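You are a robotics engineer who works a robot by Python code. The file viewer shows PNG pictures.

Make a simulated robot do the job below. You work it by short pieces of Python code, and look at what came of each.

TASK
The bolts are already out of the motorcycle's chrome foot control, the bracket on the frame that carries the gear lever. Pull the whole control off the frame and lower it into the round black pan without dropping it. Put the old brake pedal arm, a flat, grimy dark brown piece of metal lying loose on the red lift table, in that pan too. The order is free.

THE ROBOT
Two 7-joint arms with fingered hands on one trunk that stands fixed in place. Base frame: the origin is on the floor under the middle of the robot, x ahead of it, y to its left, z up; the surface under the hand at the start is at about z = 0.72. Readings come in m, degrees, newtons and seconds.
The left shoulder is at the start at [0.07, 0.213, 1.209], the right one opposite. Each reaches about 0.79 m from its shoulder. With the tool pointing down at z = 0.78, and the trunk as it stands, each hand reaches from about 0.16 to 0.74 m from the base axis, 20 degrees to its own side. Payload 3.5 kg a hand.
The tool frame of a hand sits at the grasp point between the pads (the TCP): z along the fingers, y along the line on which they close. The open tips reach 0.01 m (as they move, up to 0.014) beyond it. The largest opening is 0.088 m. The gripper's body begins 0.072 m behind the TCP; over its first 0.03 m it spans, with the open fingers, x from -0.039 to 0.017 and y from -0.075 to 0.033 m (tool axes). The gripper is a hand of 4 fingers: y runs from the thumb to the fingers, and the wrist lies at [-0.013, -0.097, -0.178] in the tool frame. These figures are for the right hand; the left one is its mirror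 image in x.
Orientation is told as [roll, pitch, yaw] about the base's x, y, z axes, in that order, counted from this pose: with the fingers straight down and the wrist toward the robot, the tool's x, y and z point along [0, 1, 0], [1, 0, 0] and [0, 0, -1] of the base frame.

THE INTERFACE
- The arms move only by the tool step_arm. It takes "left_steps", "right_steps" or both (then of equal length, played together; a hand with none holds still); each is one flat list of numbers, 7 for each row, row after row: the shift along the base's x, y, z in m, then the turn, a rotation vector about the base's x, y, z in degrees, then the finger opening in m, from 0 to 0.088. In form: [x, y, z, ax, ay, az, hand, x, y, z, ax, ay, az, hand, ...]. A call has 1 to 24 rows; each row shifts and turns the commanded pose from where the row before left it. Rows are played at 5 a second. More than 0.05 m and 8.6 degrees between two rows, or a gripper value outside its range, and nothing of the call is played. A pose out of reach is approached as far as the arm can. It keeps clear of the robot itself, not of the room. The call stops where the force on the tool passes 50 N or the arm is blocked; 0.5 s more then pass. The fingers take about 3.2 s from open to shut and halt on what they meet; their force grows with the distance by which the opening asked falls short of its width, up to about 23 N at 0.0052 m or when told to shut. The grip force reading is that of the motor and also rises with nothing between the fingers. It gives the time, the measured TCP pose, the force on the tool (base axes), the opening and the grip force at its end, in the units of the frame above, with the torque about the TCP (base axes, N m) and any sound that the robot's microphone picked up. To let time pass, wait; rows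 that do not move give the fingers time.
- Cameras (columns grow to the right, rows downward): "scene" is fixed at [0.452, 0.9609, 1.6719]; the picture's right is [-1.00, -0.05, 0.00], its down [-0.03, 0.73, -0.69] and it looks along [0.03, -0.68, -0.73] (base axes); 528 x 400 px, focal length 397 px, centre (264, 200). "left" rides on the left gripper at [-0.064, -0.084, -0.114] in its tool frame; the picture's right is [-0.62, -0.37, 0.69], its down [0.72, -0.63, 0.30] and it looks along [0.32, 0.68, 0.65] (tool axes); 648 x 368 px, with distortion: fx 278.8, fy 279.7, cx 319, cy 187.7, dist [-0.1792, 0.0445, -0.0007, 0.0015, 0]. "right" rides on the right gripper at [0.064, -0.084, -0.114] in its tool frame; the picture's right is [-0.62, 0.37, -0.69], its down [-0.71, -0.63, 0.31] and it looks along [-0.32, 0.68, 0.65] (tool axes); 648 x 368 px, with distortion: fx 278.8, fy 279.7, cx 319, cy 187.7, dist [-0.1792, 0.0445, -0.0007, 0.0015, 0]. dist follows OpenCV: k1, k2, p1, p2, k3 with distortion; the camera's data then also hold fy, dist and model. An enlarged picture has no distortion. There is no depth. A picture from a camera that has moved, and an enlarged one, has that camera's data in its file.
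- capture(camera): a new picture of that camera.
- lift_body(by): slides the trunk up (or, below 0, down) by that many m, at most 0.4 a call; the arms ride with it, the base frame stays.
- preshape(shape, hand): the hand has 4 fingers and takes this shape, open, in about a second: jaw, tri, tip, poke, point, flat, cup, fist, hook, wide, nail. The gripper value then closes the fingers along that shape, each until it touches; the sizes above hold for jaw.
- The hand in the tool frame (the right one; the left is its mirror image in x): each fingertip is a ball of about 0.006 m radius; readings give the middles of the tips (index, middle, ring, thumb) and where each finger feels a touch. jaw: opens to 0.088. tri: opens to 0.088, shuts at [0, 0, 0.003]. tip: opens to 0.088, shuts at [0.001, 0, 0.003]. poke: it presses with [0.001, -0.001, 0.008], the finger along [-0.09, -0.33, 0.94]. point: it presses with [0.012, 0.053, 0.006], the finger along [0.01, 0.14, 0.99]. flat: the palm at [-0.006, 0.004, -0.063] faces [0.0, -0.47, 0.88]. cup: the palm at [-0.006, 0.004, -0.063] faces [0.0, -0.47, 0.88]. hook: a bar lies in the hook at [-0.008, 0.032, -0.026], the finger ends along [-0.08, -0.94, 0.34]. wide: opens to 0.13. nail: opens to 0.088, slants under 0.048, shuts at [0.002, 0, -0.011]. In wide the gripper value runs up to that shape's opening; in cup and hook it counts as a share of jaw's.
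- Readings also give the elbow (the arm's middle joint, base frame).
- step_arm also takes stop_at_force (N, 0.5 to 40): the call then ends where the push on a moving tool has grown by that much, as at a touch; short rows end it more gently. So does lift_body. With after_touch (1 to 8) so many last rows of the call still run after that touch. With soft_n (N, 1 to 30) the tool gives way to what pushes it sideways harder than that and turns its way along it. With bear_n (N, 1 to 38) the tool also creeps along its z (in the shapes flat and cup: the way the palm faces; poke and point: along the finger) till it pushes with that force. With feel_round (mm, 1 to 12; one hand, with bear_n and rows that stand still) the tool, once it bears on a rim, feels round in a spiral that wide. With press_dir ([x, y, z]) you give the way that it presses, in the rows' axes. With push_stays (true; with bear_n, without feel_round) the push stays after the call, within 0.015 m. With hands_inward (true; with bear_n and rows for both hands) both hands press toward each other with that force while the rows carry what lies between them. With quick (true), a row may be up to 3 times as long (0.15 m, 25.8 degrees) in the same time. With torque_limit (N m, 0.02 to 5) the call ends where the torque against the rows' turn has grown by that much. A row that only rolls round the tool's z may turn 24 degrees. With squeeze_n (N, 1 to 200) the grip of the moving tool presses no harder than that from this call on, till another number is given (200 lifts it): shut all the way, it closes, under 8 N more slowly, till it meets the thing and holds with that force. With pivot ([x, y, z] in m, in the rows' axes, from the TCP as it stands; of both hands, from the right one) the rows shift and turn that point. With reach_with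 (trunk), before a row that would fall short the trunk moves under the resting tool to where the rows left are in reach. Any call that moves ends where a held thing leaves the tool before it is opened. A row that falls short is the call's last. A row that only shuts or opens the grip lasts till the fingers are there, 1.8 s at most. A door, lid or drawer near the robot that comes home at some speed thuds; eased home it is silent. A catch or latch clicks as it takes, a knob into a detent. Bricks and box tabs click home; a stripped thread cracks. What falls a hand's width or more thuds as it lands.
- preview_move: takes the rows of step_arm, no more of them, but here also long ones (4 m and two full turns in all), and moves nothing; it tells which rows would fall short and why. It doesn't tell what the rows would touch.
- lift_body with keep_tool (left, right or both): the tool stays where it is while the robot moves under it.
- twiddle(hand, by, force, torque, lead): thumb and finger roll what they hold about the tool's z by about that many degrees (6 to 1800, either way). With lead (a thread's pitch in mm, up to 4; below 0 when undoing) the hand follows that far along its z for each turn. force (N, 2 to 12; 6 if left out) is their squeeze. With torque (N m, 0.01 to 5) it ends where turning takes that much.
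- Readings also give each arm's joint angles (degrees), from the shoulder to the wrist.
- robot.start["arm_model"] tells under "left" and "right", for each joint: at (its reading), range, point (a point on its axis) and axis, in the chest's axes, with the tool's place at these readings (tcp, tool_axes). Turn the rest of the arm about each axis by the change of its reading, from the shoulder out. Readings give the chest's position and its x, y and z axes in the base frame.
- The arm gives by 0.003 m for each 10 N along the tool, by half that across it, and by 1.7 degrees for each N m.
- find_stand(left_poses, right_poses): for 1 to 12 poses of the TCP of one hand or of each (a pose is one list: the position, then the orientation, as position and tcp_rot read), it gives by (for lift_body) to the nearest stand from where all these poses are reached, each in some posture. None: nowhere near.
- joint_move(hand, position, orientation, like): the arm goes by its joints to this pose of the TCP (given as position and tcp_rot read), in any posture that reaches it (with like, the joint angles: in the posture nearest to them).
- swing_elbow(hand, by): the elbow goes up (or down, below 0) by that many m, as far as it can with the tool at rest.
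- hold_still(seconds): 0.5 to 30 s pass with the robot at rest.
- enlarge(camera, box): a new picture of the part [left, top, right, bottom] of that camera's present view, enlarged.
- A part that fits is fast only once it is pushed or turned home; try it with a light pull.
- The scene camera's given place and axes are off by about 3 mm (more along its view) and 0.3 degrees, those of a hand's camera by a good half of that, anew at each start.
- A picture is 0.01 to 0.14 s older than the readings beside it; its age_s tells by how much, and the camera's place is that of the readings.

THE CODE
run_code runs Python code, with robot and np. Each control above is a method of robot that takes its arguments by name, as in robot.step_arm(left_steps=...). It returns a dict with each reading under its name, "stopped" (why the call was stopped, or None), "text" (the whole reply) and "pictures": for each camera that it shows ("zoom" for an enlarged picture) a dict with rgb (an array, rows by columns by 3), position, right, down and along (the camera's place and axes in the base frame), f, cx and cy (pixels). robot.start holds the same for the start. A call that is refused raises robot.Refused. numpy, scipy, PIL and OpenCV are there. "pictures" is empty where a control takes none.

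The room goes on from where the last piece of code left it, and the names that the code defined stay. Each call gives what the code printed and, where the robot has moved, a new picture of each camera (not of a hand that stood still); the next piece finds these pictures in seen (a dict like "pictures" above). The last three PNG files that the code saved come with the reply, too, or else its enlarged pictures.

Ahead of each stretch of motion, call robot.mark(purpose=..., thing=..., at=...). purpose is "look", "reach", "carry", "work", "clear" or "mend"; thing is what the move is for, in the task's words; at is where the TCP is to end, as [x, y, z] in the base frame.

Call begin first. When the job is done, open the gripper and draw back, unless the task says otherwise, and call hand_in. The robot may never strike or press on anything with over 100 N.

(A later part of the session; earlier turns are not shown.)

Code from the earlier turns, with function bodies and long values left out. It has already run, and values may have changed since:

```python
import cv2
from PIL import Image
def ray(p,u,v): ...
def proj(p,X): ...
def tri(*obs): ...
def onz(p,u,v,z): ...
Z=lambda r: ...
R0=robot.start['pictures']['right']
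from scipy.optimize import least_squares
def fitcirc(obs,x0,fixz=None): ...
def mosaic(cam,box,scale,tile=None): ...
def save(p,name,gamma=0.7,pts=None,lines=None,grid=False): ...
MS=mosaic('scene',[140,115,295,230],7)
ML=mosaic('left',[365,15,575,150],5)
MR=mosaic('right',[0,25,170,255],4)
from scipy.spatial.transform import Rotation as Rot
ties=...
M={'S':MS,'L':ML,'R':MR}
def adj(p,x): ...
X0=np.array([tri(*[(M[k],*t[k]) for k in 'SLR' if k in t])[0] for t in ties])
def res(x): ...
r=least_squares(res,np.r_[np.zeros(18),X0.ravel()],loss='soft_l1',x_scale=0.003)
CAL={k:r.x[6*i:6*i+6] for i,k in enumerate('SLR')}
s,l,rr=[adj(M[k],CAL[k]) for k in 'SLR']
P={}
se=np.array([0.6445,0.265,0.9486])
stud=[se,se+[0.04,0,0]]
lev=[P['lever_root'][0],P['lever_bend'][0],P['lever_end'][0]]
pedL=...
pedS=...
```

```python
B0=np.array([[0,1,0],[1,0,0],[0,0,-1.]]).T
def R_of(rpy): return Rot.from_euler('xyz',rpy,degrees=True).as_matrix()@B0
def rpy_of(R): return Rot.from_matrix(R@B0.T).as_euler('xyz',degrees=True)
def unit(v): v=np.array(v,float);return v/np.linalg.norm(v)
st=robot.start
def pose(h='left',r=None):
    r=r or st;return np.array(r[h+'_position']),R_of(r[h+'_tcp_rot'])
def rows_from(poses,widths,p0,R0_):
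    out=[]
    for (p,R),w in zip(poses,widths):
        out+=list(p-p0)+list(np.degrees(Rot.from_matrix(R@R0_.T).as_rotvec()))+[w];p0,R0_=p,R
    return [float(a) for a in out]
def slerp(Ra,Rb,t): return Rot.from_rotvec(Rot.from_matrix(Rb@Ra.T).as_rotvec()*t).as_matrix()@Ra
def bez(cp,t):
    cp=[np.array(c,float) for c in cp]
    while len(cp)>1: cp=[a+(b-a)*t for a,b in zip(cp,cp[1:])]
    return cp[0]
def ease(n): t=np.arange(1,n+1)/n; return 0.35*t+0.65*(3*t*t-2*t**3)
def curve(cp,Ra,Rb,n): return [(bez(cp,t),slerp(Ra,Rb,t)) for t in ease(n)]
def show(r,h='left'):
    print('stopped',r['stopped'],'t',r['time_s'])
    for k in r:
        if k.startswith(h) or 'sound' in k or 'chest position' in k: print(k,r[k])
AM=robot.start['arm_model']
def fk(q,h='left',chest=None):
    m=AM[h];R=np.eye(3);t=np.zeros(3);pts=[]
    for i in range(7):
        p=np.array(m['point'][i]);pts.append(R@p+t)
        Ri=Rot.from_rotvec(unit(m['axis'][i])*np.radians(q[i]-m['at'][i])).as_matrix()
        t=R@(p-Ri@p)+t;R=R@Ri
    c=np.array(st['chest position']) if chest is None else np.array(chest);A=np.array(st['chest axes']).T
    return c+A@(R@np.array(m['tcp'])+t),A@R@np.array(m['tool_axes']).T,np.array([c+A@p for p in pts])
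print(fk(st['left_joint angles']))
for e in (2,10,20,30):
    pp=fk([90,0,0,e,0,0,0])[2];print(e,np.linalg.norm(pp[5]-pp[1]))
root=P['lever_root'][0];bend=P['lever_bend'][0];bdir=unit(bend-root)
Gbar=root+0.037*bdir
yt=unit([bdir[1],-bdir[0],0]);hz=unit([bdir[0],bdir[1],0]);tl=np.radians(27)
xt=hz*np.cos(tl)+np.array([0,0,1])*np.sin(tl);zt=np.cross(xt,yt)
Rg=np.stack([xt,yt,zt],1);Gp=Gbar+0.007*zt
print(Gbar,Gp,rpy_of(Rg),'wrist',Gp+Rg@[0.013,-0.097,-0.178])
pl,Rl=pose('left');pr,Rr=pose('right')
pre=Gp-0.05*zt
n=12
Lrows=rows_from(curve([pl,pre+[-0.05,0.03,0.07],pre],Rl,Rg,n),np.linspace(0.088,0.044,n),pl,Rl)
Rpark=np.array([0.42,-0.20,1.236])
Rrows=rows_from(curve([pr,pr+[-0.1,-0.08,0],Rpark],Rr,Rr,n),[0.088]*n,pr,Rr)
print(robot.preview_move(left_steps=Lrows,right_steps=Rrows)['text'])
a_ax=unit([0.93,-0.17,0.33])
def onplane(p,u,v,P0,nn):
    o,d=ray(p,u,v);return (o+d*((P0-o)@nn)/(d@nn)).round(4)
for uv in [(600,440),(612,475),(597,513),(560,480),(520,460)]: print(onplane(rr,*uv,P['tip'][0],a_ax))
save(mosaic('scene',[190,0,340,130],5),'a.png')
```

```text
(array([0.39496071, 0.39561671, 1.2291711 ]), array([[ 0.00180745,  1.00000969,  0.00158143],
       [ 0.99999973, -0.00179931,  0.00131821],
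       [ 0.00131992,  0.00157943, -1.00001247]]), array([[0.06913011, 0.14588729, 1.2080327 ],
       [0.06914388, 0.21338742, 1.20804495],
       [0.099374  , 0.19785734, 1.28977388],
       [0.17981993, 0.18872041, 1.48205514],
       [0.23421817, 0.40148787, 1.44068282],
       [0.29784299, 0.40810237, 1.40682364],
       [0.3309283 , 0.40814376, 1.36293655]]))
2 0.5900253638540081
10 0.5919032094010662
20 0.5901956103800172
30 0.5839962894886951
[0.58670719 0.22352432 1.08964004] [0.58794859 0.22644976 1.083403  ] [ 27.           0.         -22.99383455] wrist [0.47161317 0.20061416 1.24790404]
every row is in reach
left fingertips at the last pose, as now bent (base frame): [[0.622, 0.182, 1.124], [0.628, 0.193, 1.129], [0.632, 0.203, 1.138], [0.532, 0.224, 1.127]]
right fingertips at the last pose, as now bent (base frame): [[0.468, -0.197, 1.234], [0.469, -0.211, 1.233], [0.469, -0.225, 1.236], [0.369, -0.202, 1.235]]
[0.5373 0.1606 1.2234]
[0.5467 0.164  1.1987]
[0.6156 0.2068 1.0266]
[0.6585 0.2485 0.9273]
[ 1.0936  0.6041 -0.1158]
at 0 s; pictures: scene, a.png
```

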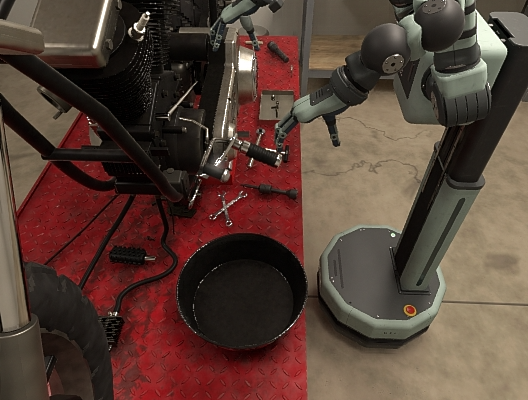

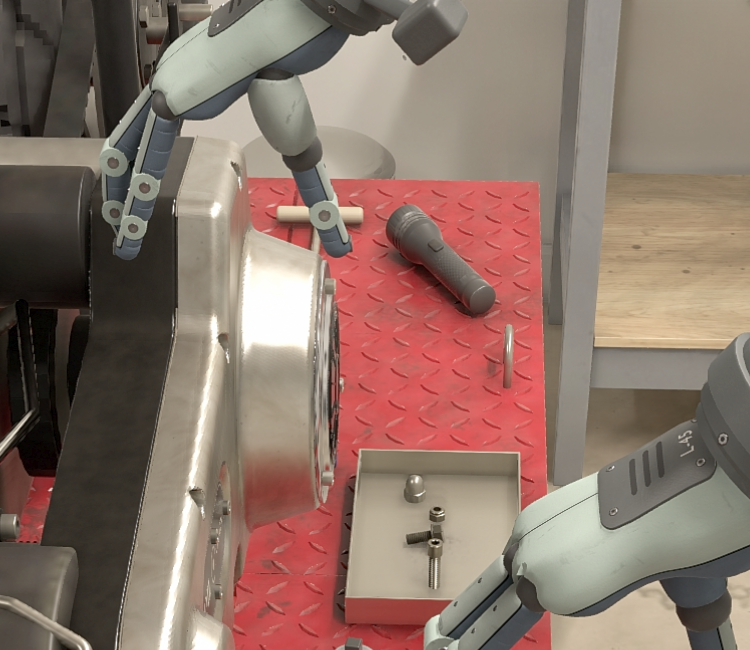

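```python
Rpark=np.array([0.40,-0.15,1.236])
Rrows=rows_from(curve([pr,pr+[-0.08,-0.11,0],Rpark],Rr,Rr,n),[0.088]*n,pr,Rr)
robot.mark(purpose='reach',thing='chrome foot control',at=[float(a) for a in Gp])
st=robot.step_arm(left_steps=Lrows,right_steps=Rrows);show(st);print(st['right_position'],st['right_elbow'])
def cam(c):
    return adj(robot.capture(camera=c)['pictures'][c],CAL[c[0].upper()])
def mos(c,box,sc): return adj(mosaic(c,box,sc),CAL[c[0].upper()])
l2=mos('left',[200,20,560,360],2.5)
save(l2,'a.png',lines=[lev,stud],pts=[Gbar,P['piv_back'][0],P['piv_front'][0]],grid=True)
s2=mos('scene',[170,50,330,200],6);save(s2,'b.png',pts=[Gbar])
```

```text
stopped None t 4.7
left_position [0.5776, 0.2045, 1.1273]
left_tcp_rot [27.1, -0.1, -22.7]
left_contact_force [0.1, -0.3, 0.2]
left_wrist_torque [0.02, -0.01, 0.01]
left_width 0.0435
left_grasp_force 0.1
left_shape jaw
left_fingertips [[-0.0055, 0.0284, 0.0029], [0.0094, 0.0279, 0.0026], [0.0234, 0.0288, -0.001], [-0.0001, -0.0273, 0.0034]]
left_joint angles [155.4, -13.1, -4.4, 106.5, -3.1, -5.1, -23.3]
left_elbow [0.2163, 0.1464, 1.4582]
left joints allow a turn about the tool's z of [200.0, -10.0]
chest position [0.0032, -0.0012, 1.2073]
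[0.3982, -0.1538, 1.2367] [0.1398, -0.3671, 1.453]
at 5 s; pictures: scene, right, left, a.png, b.png
```

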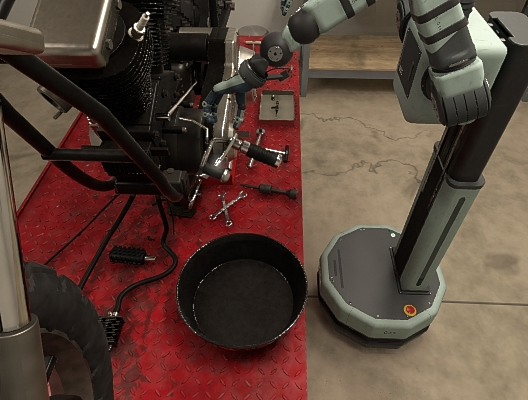

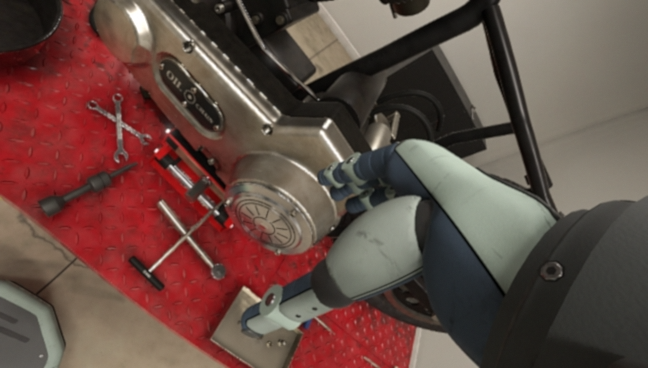

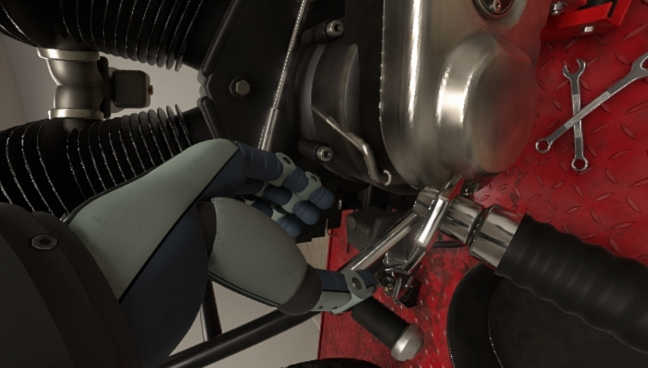

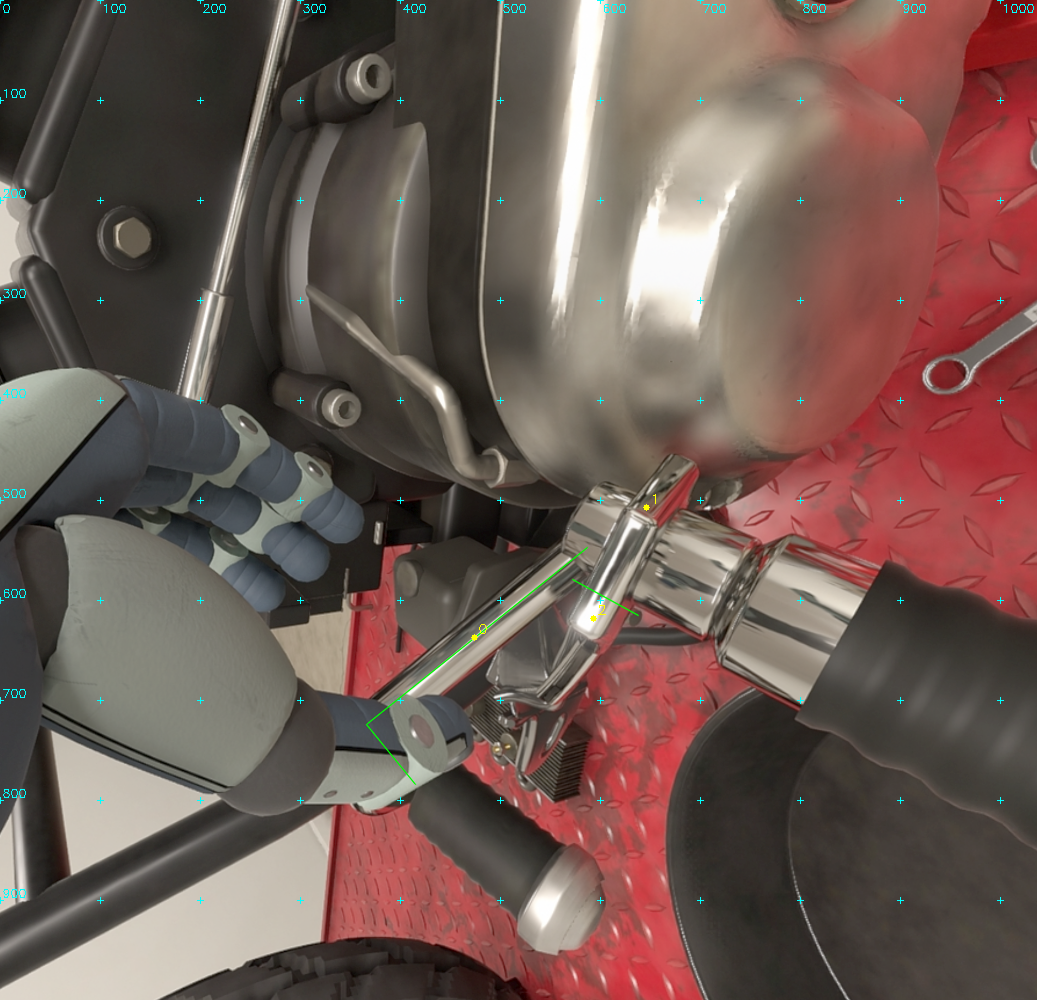

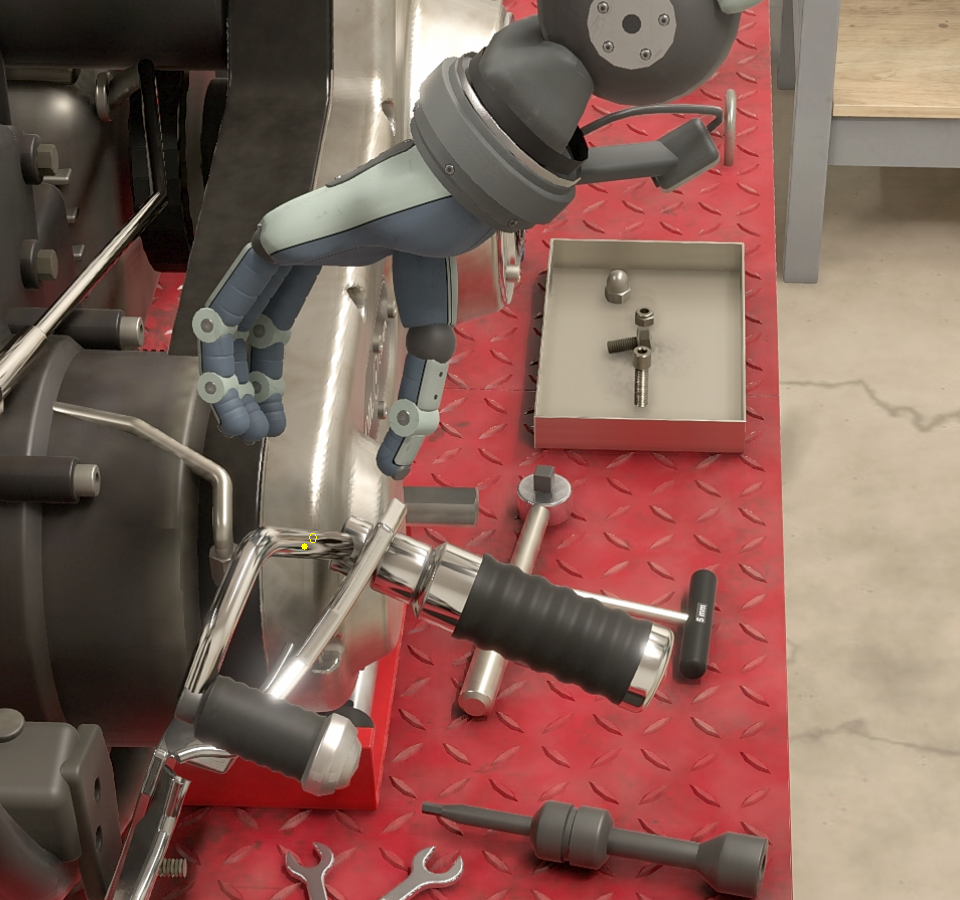

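```python
Gp=Gbar+0.007*zt-0.001*yt
p,R=pose()
rows=rows_from(curve([p,Gp],R,Rg,5),[0.044,0.044,0.04,0.036,0.032],p,R)
st=robot.step_arm(left_steps=rows,stop_at_force=6);show(st)
if st['stopped'] is None:
    st=robot.step_arm(left_steps=[0,0,0,0,0,0,0]*4);print(st['text'])
l3=mos('left',[220,120,480,330],3.5)
save(l3,'a.png',pts=[Gbar,P['piv_back'][0],P['piv_front'][0]])
s3=mos('scene',[170,80,300,215],6);save(s3,'b.png',pts=[v[0] for v in P.values()])
```

```text
stopped None t 7.1
left_position [0.5869, 0.2266, 1.0829]
left_tcp_rot [26.8, 0.2, -23.1]
left_contact_force [-0.3, 0.3, -0.5]
left_wrist_torque [0.02, 0.02, -0.01]
left_width 0.0331
left_grasp_force 0.1
left_shape jaw
left_fingertips [[-0.0045, 0.022, 0.0024], [0.0079, 0.0221, 0.003], [0.0226, 0.0219, -0.0007], [-0.0002, -0.0232, 0.0021]]
left_joint angles [148.5, -7.9, -4.2, 106.0, -0.5, 1.3, -28.0]
left_elbow [0.2469, 0.1751, 1.4438]
left joints allow a turn about the tool's z of [220.0, -20.0]
chest position [0.0037, -0.0007, 1.2089]
time_s: 9.6
left_position: [0.5888, 0.2297, 1.0806]
left_tcp_rot: [26.8, 0.2, -23.1]
left_contact_force: [0.5, 3.7, 0.4]
left_mean force: [0.41, 0.69, -0.09]
left_wrist_torque: [-0.03, 0.01, -0.02]
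left_width: 0.0006
left_grasp_force: 23.2
left_shape: jaw
left_fingertips: [[-0.0062, 0.0056, 0.0033], [0.0089, 0.0, 0.0014], [0.023, 0.0026, -0.0012], [-0.0011, -0.002, 0.0015]]
left_touch: [[-0.0067, 0.0068, -0.0036], [0.0083, 0.0034, -0.0041], [0.0228, 0.0056, -0.0092], [-0.0016, -0.0017, -0.0064]]
left_joint angles: [148.3, -7.7, -4.3, 106.1, -0.5, 1.5, -28.1]
left_elbow: [0.2501, 0.1764, 1.445]
right_position: [0.3984, -0.1527, 1.2369]
right_tcp_rot: [-0.1, 0.1, 0.0]
right_contact_force: [0.0, 0.4, 0.2]
right_mean force: [0.0, -0.07, 0.07]
right_wrist_torque: [0.04, 0.03, 0.02]
right_width: 0.0877
right_grasp_force: 0.0
right_shape: jaw
right_fingertips: [[0.0043, 0.0488, 0.0022], [-0.0089, 0.0507, 0.0029], [-0.0227, 0.0504, 0.0002], [0.0005, -0.0494, 0.0008]]
right_joint angles: [167.0, 36.1, 62.2, 125.1, 69.7, -24.3, -4.5]
right_elbow: [0.1377, -0.3649, 1.4515]
left joints allow a turn about the tool's z of: [220.0, -20.0]
trunk travel left (down, up): [-0.772, 0.068]
chest position: [0.0031, 0.0013, 1.2075]
chest axes: [[1.0, 0.0003, -0.0034], [-0.0003, 1.0, -0.0007], [0.0034, 0.0007, 1.0]]
at 10 s; pictures: scene, left, a.png, b.png
```

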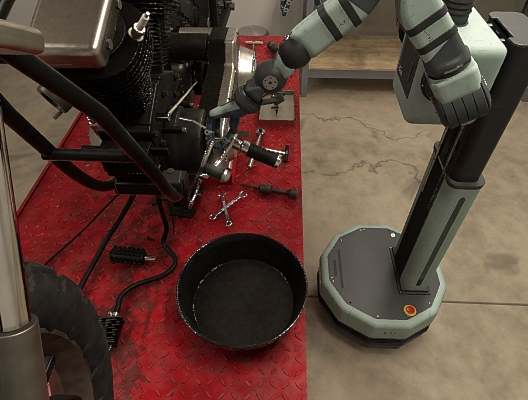

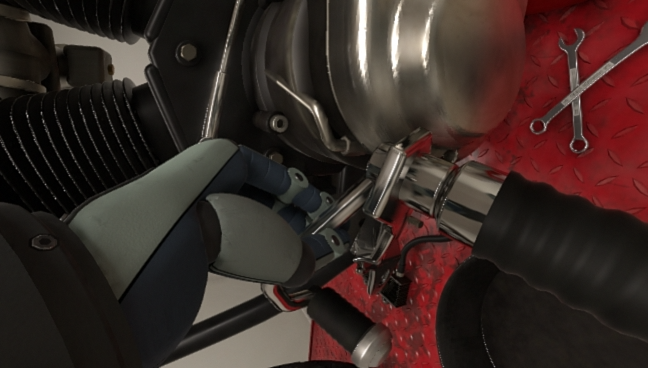

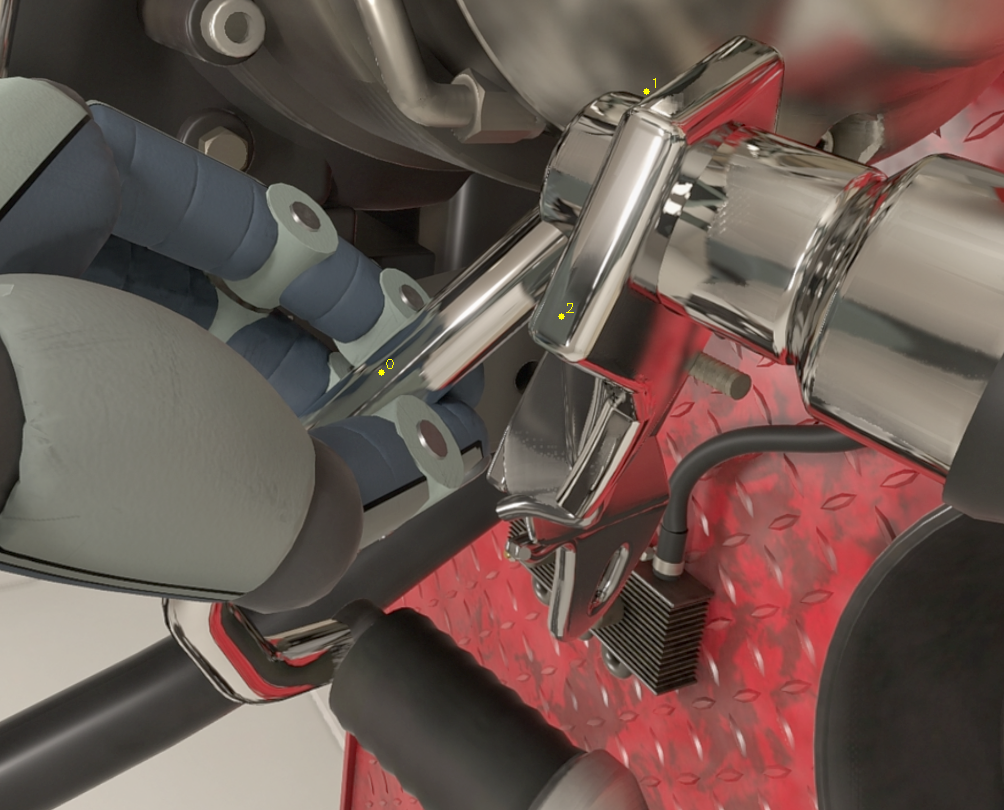

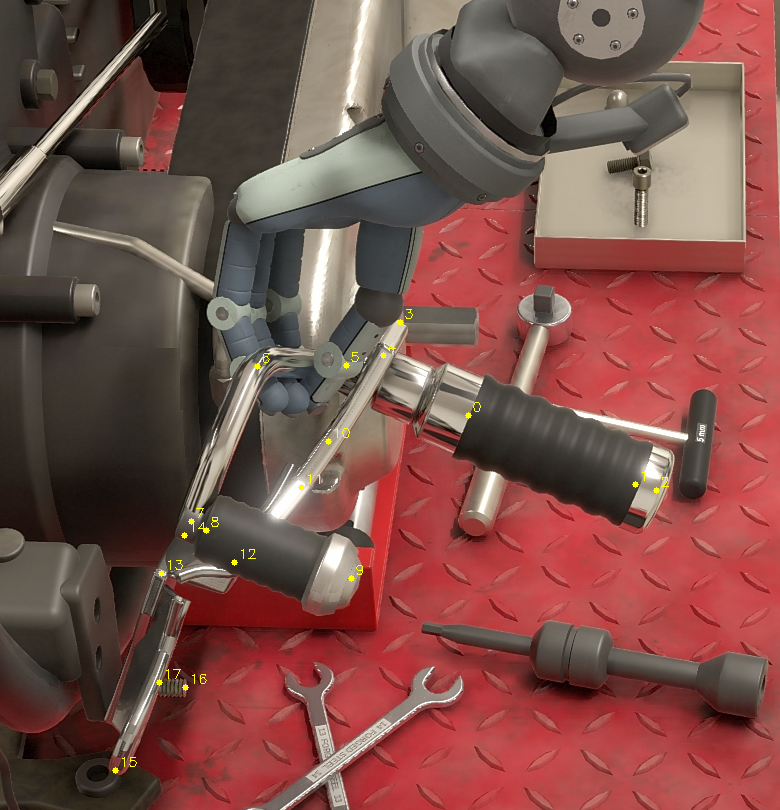

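```python
st=robot.hold_still(seconds=0.6);show(st);print(Gp)
```

```text
stopped None t 10.2
left_position [0.5885, 0.2292, 1.0802]
left_tcp_rot [26.8, 0.3, -23.1]
left_contact_force [-0.3, 3.2, 0.2]
left_mean force [-0.38, 3.19, -0.02]
left_wrist_torque [0.02, 0.04, -0.05]
left_width 0.0006
left_grasp_force 23.1
left_shape jaw
left_fingertips [[-0.0048, 0.0061, 0.0026], [0.0089, 0.0, 0.0014], [0.0231, 0.0003, -0.0006], [-0.0001, -0.0022, -0.0001]]
left_touch [[-0.0034, 0.0074, -0.0038], [0.0078, 0.0037, -0.0032], [0.0231, 0.0062, -0.0089], [-0.0009, -0.0011, -0.0052]]
left_joint angles [148.2, -7.7, -4.3, 106.1, -0.5, 1.5, -28.1]
left_elbow [0.2487, 0.1759, 1.4421]
chest position [0.003, 0.0013, 1.2075]
[0.58702805 0.22684039 1.083403  ]
at 10 s; pictures: scene
```

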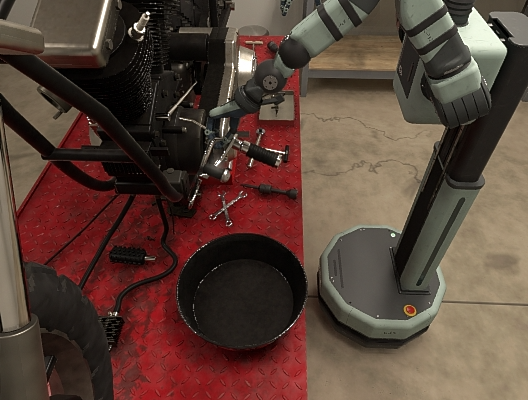

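```python
pg0,Rg0=pose()
robot.mark(purpose='work',thing='chrome foot control',at=[float(a) for a in pg0+[-0.06,0,0.005]])
st=robot.step_arm(left_steps=[-0.002,0,0.003,0,0,0,0]+[-0.004,0,0.001,0,0,0,0]+[-0.005,0,0,0,0,0,0]*2,stop_at_force=18);show(st)
l3=mos('left',[220,120,480,330],3.5)
save(l3,'a.png')
s3=mos('scene',[170,80,300,215],6);save(s3,'b.png',pts=[v[0] for v in P.values()])
```

```text
stopped stopped in row 4 (left hand): the force on the tool changed by as much as was asked; the commanded pose now lies on the row's line, as far along as the tool got t 11.7
left_position [0.5827, 0.2282, 1.0791]
left_tcp_rot [26.6, 0.4, -23.2]
left_contact_force [7.0, 0.3, -4.9]
left_wrist_torque [0.05, 0.2, -0.07]
left_width 0.0
left_grasp_force 22.3
left_shape jaw
left_fingertips [[-0.0016, 0.0088, 0.0032], [0.0113, 0.0001, 0.0025], [0.0228, 0.002, -0.0001], [-0.0002, 0.0, -0.0001]]
left_touch [[-0.0019, 0.0091, -0.0042], [0.0125, 0.0112, -0.0088], [0.0219, 0.0109, -0.0118], [-0.0003, 0.0009, -0.0048]]
left_joint angles [149.5, -7.8, -4.3, 108.3, -0.8, 2.4, -28.3]
left_elbow [0.2432, 0.1725, 1.4463]
left joints allow a turn about the tool's z of [220.0, -20.0]
chest position [0.0066, 0.0006, 1.2094]
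at 12 s; pictures: scene, left, a.png, b.png
```

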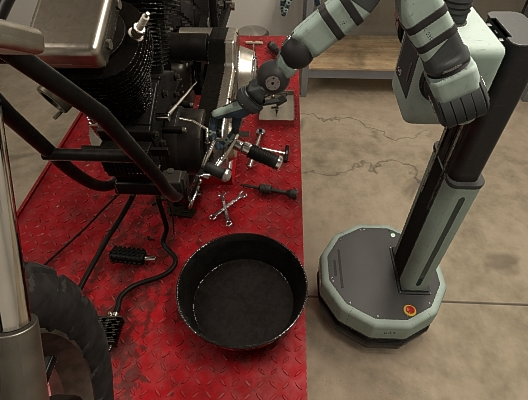

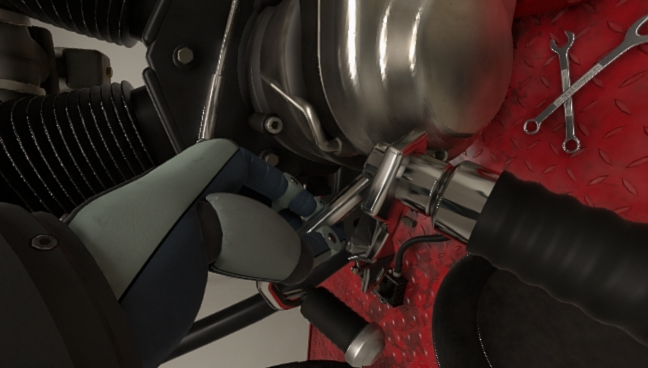

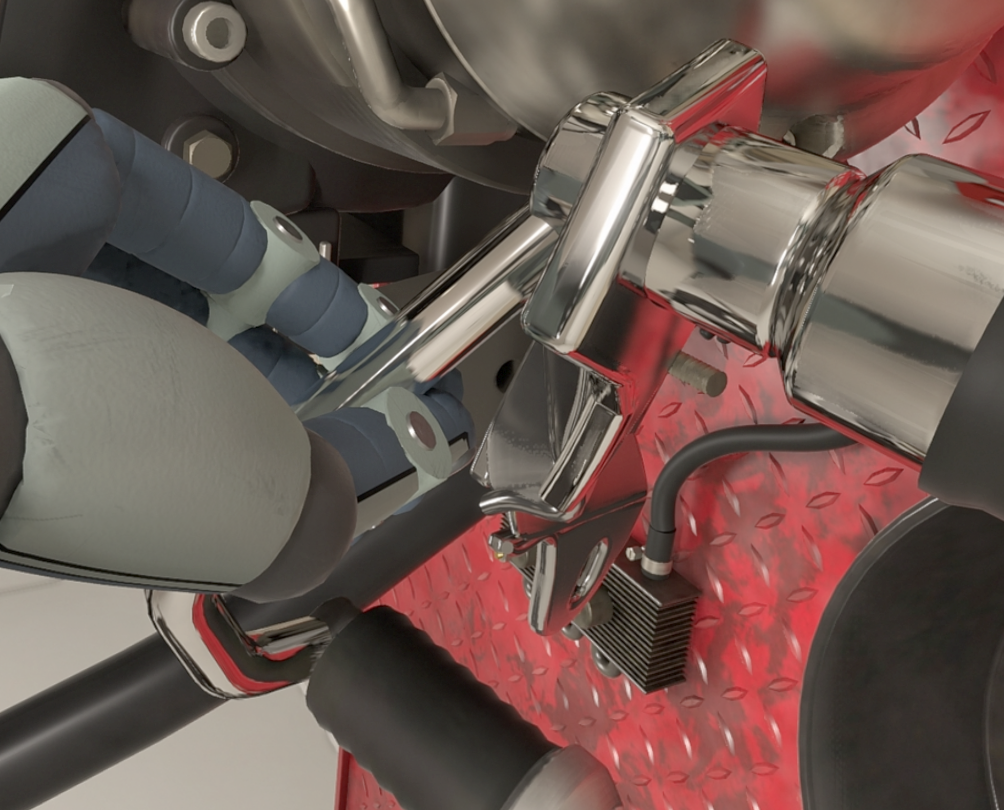

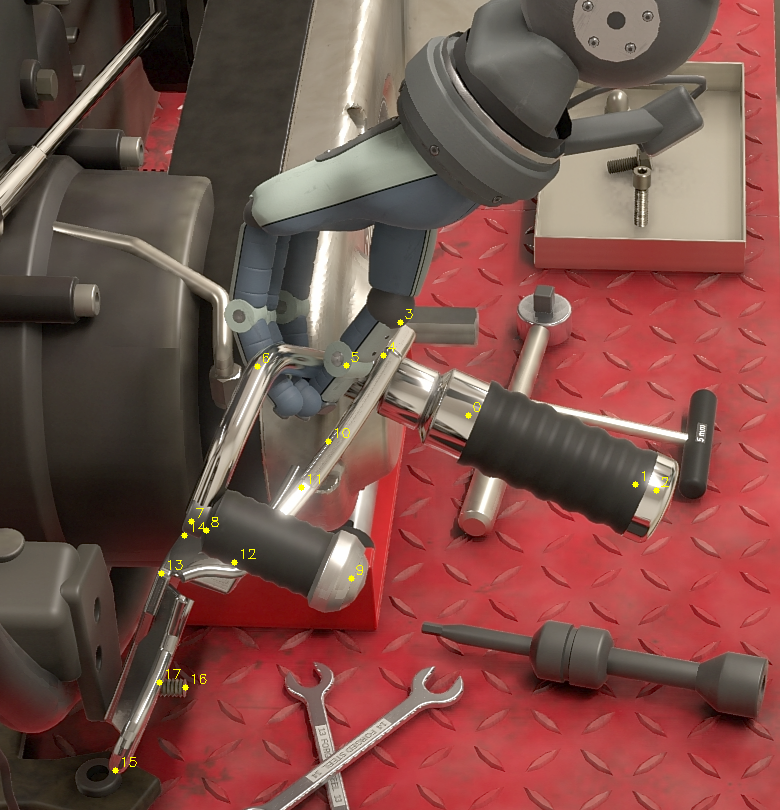

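```python
u_ax=np.array([0,0.866,0.5])
rv=4*u_ax+3*bdir
d=np.array([0.004,-0.0025,0.008])
st=robot.step_arm(left_steps=[float(a) for a in list(d/4)+list(rv/4)+[0]]*4,pivot=[0.002,-0.007,0.011],stop_at_force=18);show(st)
def look():
    global l3,s3
    l3=mos('left',[220,120,480,330],3.5)
    save(l3,'a.png')
    s3=mos('scene',[170,80,300,215],6);save(s3,'b.png',pts=[v[0] for v in P.values()])
look()
```

```text
stopped None t 12.9
left_position [0.5813, 0.2284, 1.083]
left_tcp_rot [25.6, 6.6, -19.6]
left_contact_force [-0.8, 2.3, -15.9]
left_wrist_torque [0.05, 0.09, -0.05]
left_width 0.0
left_grasp_force 23.1
left_shape jaw
left_fingertips [[-0.0016, 0.0088, 0.0032], [0.0106, 0.0002, 0.0017], [0.0224, 0.001, -0.0002], [-0.0011, -0.0008, 0.0002]]
left_touch [[-0.0028, 0.0095, -0.0046], [0.0133, 0.0095, -0.0085], [0.0211, 0.0111, -0.0125], [-0.0022, -0.0006, -0.0048]]
left_joint angles [148.3, -9.7, -3.7, 102.4, 1.9, -9.1, -25.2]
left_elbow [0.2459, 0.1622, 1.4414]
left joints allow a turn about the tool's z of [90.0, -20.0]
chest position [0.0073, 0.0009, 1.2089]
at 13 s; pictures: scene, left, a.png, b.png
```

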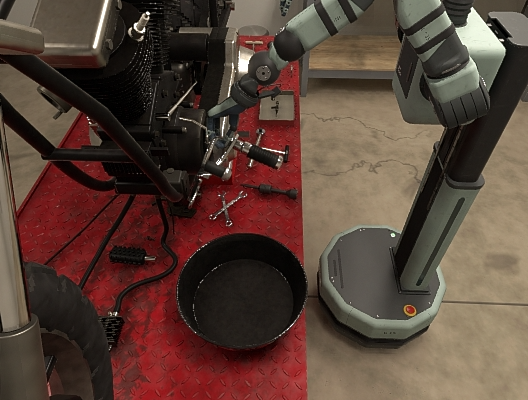

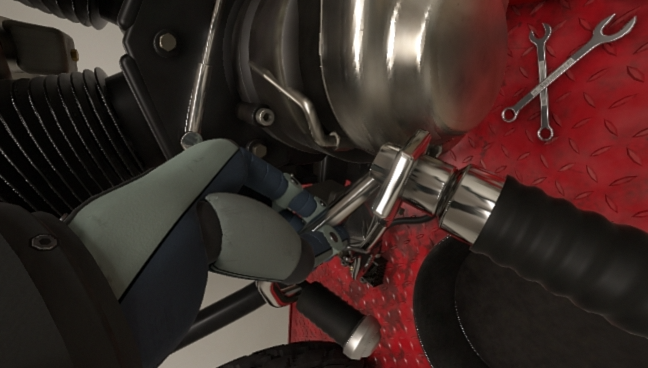

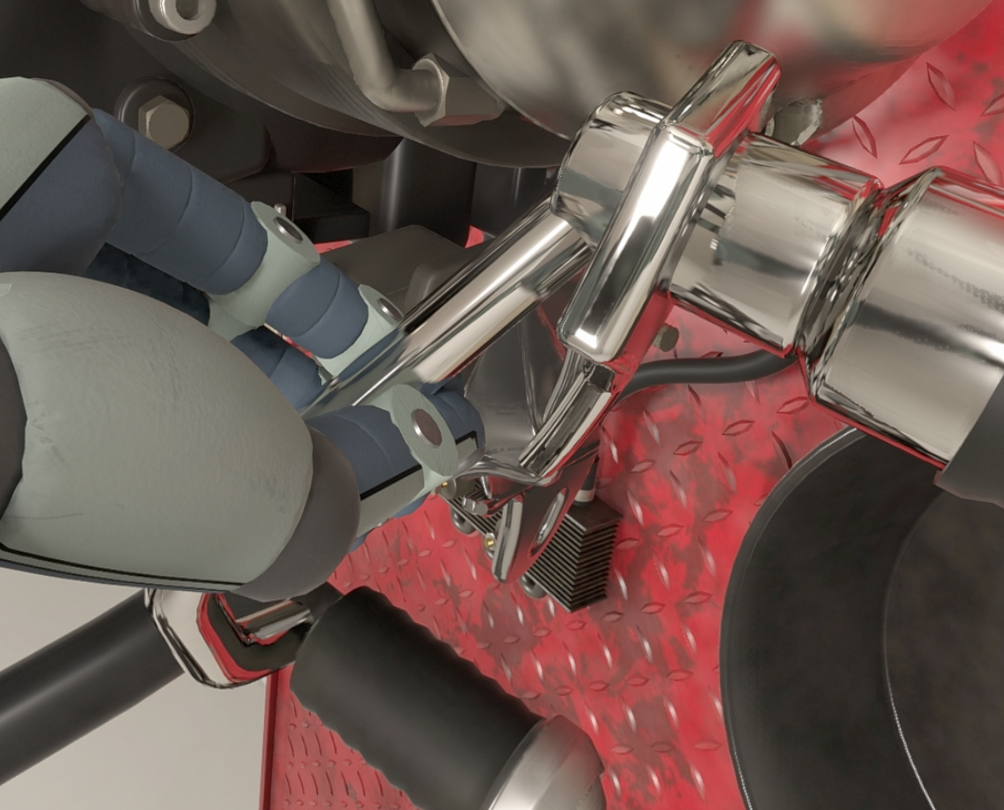

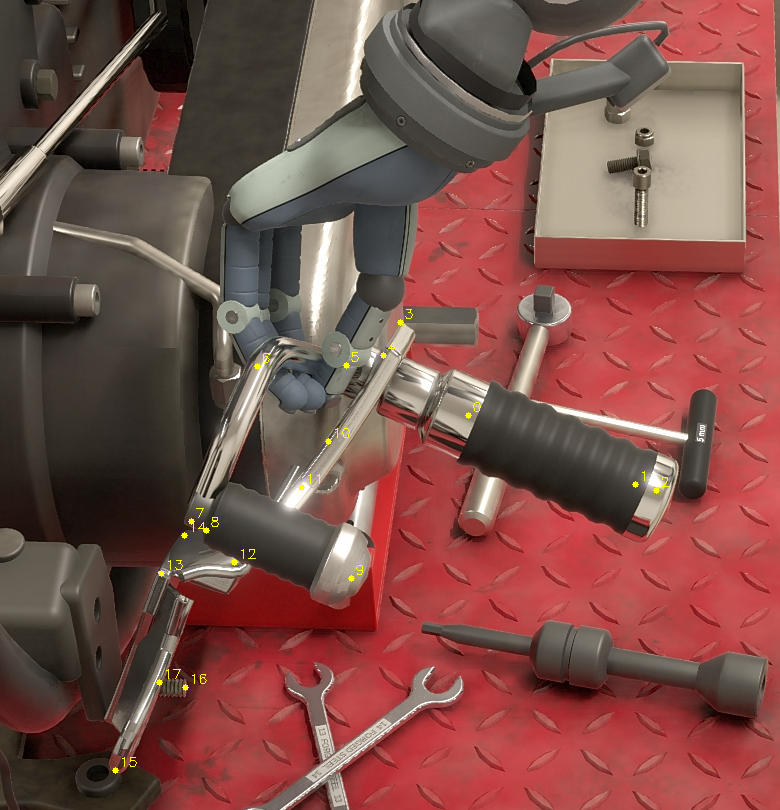

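```python
st=robot.step_arm(left_steps=[0,0,0.002,0,0,0,0]*2+[0,0,0,0,0,0,0]*2,stop_at_force=10);show(st)
s_prev=s3
look()
```

```text
stopped None t 13.9
left_position [0.5826, 0.2301, 1.0841]
left_tcp_rot [25.7, 6.6, -19.6]
left_contact_force [-0.8, 3.0, -21.1]
left_mean force [-1.18, 1.93, -20.91]
left_wrist_torque [0.11, 0.14, -0.09]
left_width 0.0
left_grasp_force 23.2
left_shape jaw
left_fingertips [[-0.0016, 0.0088, 0.0032], [0.0104, -0.0008, 0.0011], [0.022, -0.0001, -0.0007], [-0.0024, -0.0014, 0.0013]]
left_touch [[-0.0032, 0.0089, -0.004], [0.0131, 0.0093, -0.0095], [0.021, 0.0105, -0.0125], [-0.003, 0.0002, -0.0057]]
left_joint angles [148.7, -9.7, -3.7, 102.5, 1.9, -9.3, -25.3]
left_elbow [0.2469, 0.1645, 1.4425]
left joints allow a turn about the tool's z of [90.0, -20.0]
chest position [0.0079, 0.0016, 1.2086]
at 14 s; pictures: scene, a.png, b.png
```

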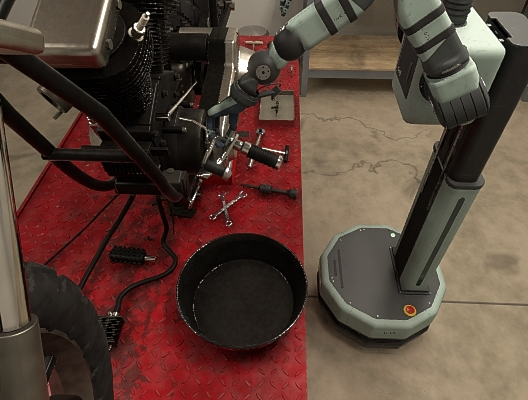

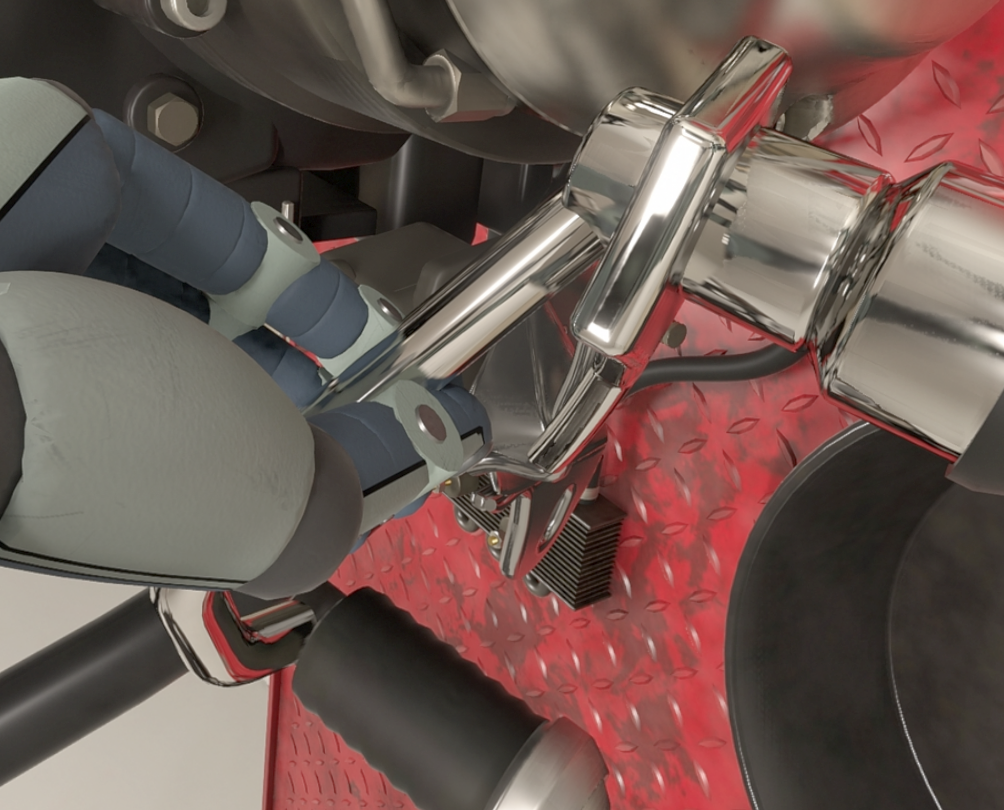

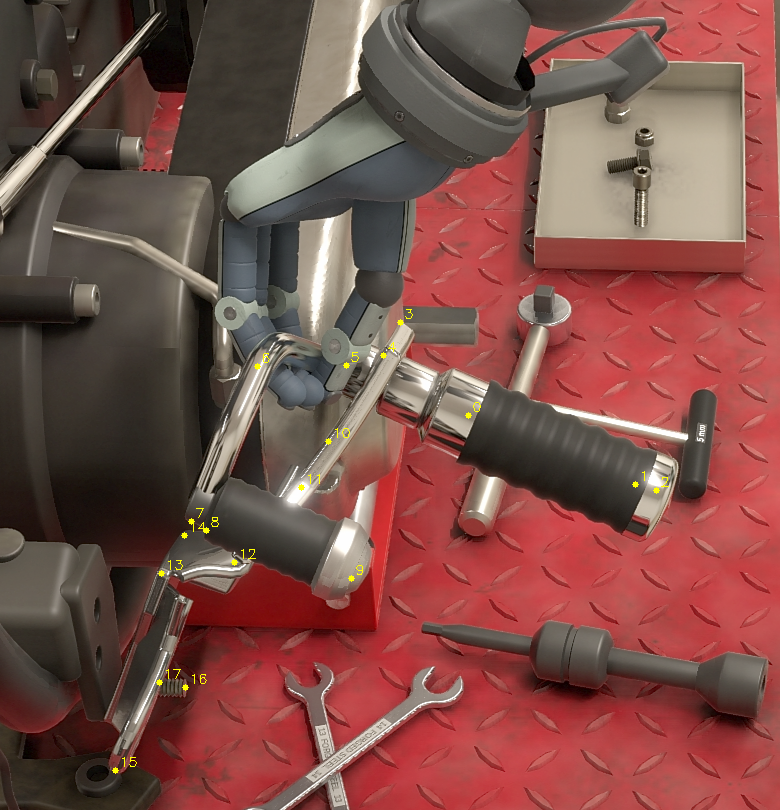

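```python
def warp_to(a,b):
    sc=b['f']/a['f'];Mx=np.array([[sc,0,b['cx']-sc*a['cx']],[0,sc,b['cy']-sc*a['cy']]])
    return cv2.warpAffine(a['rgb'],Mx,b['rgb'].shape[1::-1],flags=cv2.INTER_CUBIC)
s4=mos('scene',[140,115,295,230],7)
def track(A,B,pts,win=31):
    g=lambda x:cv2.cvtColor(x,cv2.COLOR_RGB2GRAY)
    p=np.array(pts,np.float32)[:,None];q,_,_=cv2.calcOpticalFlowPyrLK(g(A),g(B),p,None,winSize=(win,win),maxLevel=1)
    return (q-p)[:,0].round(1)
tp=[(676,138),(980,300),(770,215),(398,428),(420,462),(402,505),(350,645),(345,598),(420,557),(324,465),(615,425)]
print(np.c_[tp,track(s['rgb'],s4['rgb'],tp),track(warp_to(s_prev,s),s4['rgb'],tp)])
A=s['rgb'][380:700,270:520];B=s4['rgb'][380:700,270:520]
im=cv2.resize(np.hstack([A,B]),None,fx=2.6,fy=2.6,interpolation=cv2.INTER_CUBIC)
r4=mos('right',[60,0,200,110],5)
l4=mos('left',[370,90,490,190],6)
Image.fromarray((255*(im/255.)**0.6).astype(np.uint8)).save('c.png')
save(r4,'a.png',grid=True);save(l4,'b.png',grid=True)
```

```text
[[ 6.76000000e+02  1.38000000e+02 -6.71999969e+01  5.55000000e+01
  -8.00000012e-01 -3.00000012e-01]
 [ 9.80000000e+02  3.00000000e+02  4.80000019e+00  1.15000000e+01
  -1.00000001e-01 -1.00000000e+00]
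 [ 7.70000000e+02  2.15000000e+02  7.00000000e+00  7.19999981e+00
  -6.00000024e-01 -6.99999988e-01]
 [ 3.98000000e+02  4.28000000e+02  3.70000005e+00 -1.00000000e+00
  -4.00000006e-01  1.00000001e-01]
 [ 4.20000000e+02  4.62000000e+02  3.40000010e+00 -1.00000000e+00
  -5.00000000e-01  2.00000003e-01]
 [ 4.02000000e+02  5.05000000e+02  2.20000005e+00 -1.29999995e+00
  -3.00000012e-01  4.00000006e-01]
 [ 3.50000000e+02  6.45000000e+02 -2.00000003e-01 -2.40000010e+00
   2.00000003e-01  1.00000001e-01]
 [ 3.45000000e+02  5.98000000e+02 -2.00000003e-01 -6.99999988e-01
   3.00000012e-01 -3.00000012e-01]
 [ 4.20000000e+02  5.57000000e+02  0.00000000e+00 -0.00000000e+00
   2.00000003e-01  2.00000003e-01]
 [ 3.24000000e+02  4.65000000e+02 -0.00000000e+00  8.00000012e-01
   6.00000024e-01  8.00000012e-01]
 [ 6.15000000e+02  4.25000000e+02  1.28000002e+01 -1.81000004e+01
   1.60000002e+00 -5.59999990e+00]]
at 14 s; pictures: c.png, a.png, b.png
```

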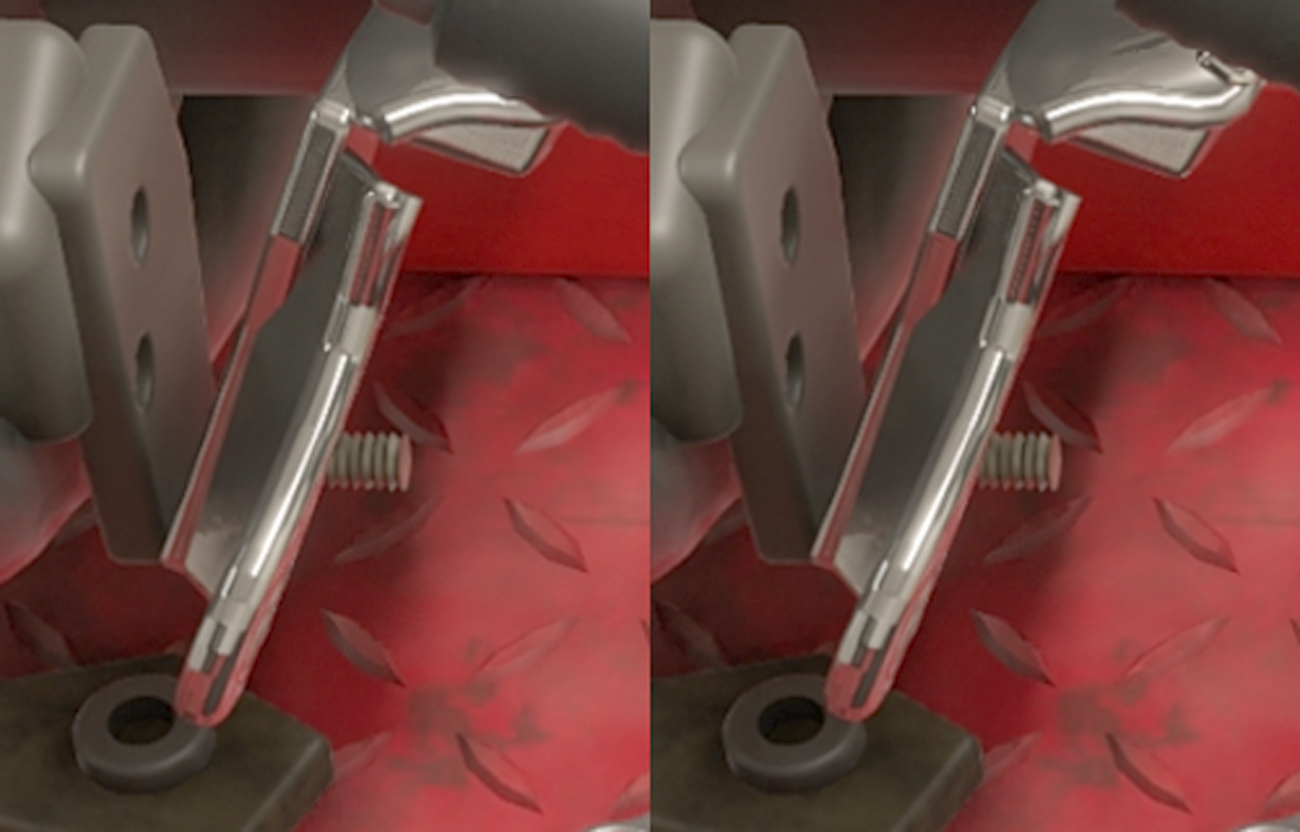

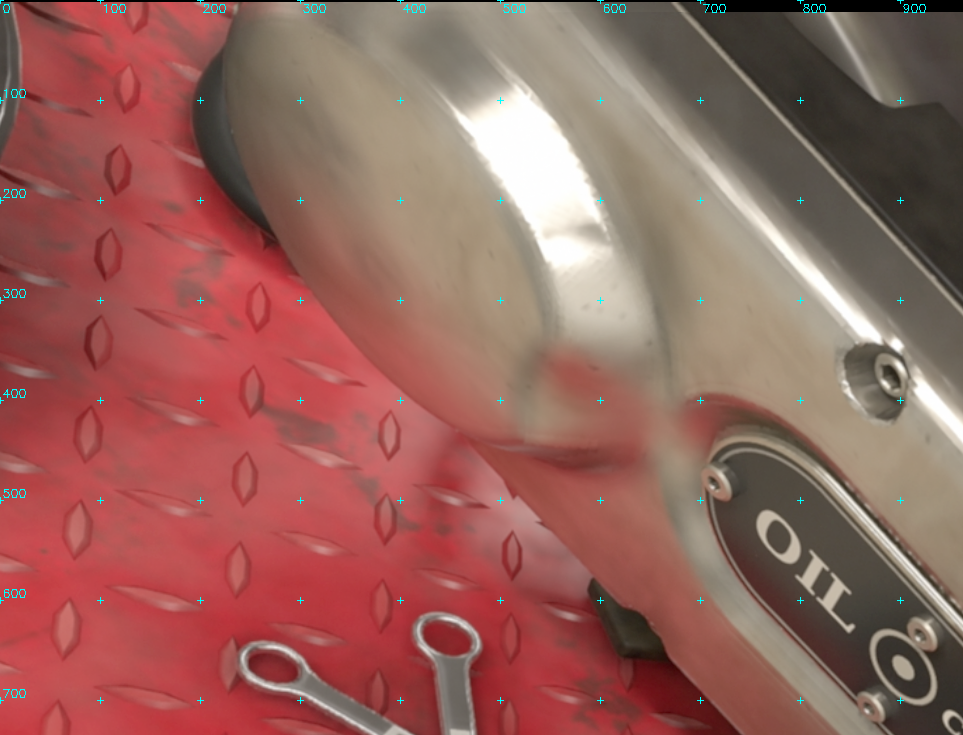

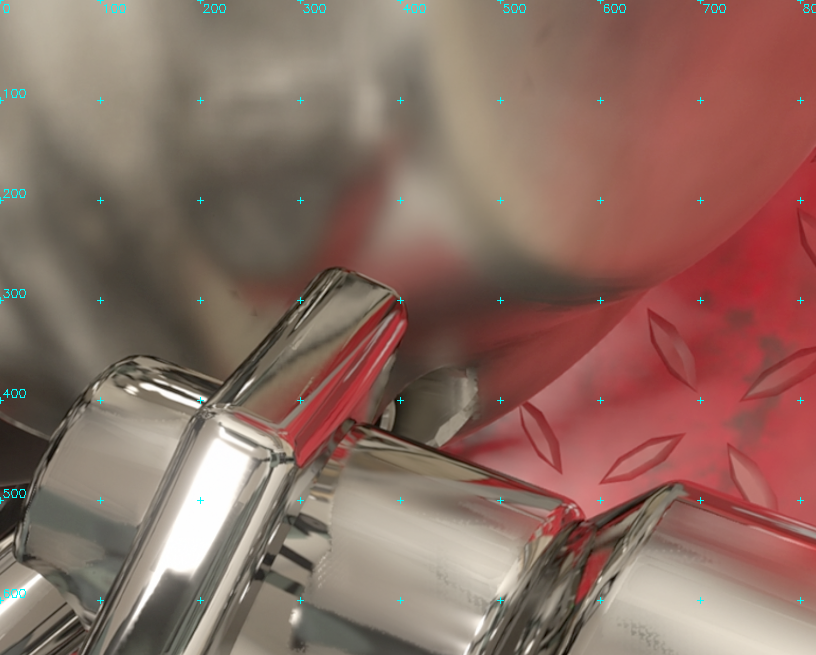

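```python
st=robot.step_arm(left_steps=[0,-0.0005,0.002,0,0,0,0]*2+[0,0,0,0,0,0,0]*2,stop_at_force=8);show(st)
tp=[(980,300),(770,215),(398,428),(420,462),(402,505),(350,645),(345,598),(420,557),(627,407)]
def look2():
    global s4,l3
    o=s4;s4=mos('scene',[140,115,295,230],7)
    np.set_printoptions(suppress=True,precision=4)
    print(np.c_[tp,track(s['rgb'],s4['rgb'],tp),track(o['rgb'],s4['rgb'],tp)])
    l3=mos('left',[220,120,480,330],3.5);save(l3,'a.png');save(s4,'b.png',pts=[v[0] for v in P.values()])
look2()
```

```text
stopped stopped in row 4 (left hand): the force on the tool changed by as much as was asked; the commanded pose now lies on the row's line, as far along as the tool got t 15.2
left_position [0.5821, 0.2313, 1.0832]
left_tcp_rot [25.7, 6.9, -19.5]
left_contact_force [3.7, 3.0, -15.5]
left_mean force [-0.31, 4.03, -29.34]
left_wrist_torque [0.02, 0.14, -0.03]
left_width 0.0
left_grasp_force 22.8
left_shape jaw
left_fingertips [[-0.0016, 0.0088, 0.0032], [0.0096, -0.0005, 0.0007], [0.0218, 0.0007, -0.0004], [-0.0016, -0.0001, 0.0]]
left_touch [[-0.0018, 0.0088, -0.0046], [0.0134, 0.0102, -0.0086], [0.0215, 0.0104, -0.0121], [-0.0021, 0.0007, -0.0045]]
left_joint angles [148.2, -9.5, -3.9, 102.2, 1.9, -9.5, -25.6]
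left_elbow [0.2463, 0.1666, 1.4442]
left joints allow a turn about the tool's z of [90.0, -20.0]
chest position [0.0072, 0.0012, 1.2081]
[[980.  300.    4.7  11.4   0.   -0. ]
 [770.  215.    7.1   7.3   0.    0.1]
 [398.  428.    3.9  -0.5   0.2   0.5]
 [420.  462.    3.7  -0.5   0.3   0.5]
 [402.  505.    2.5  -0.8   0.3   0.4]
 [350.  645.    0.2  -1.9   0.4   0.5]
 [345.  598.    0.2  -0.4   0.3   0.3]
 [420.  557.   -0.   -0.   -0.    0. ]
 [627.  407.   10.8  -8.7  -1.9   6.4]]
at 15 s; pictures: scene, a.png, b.png
```

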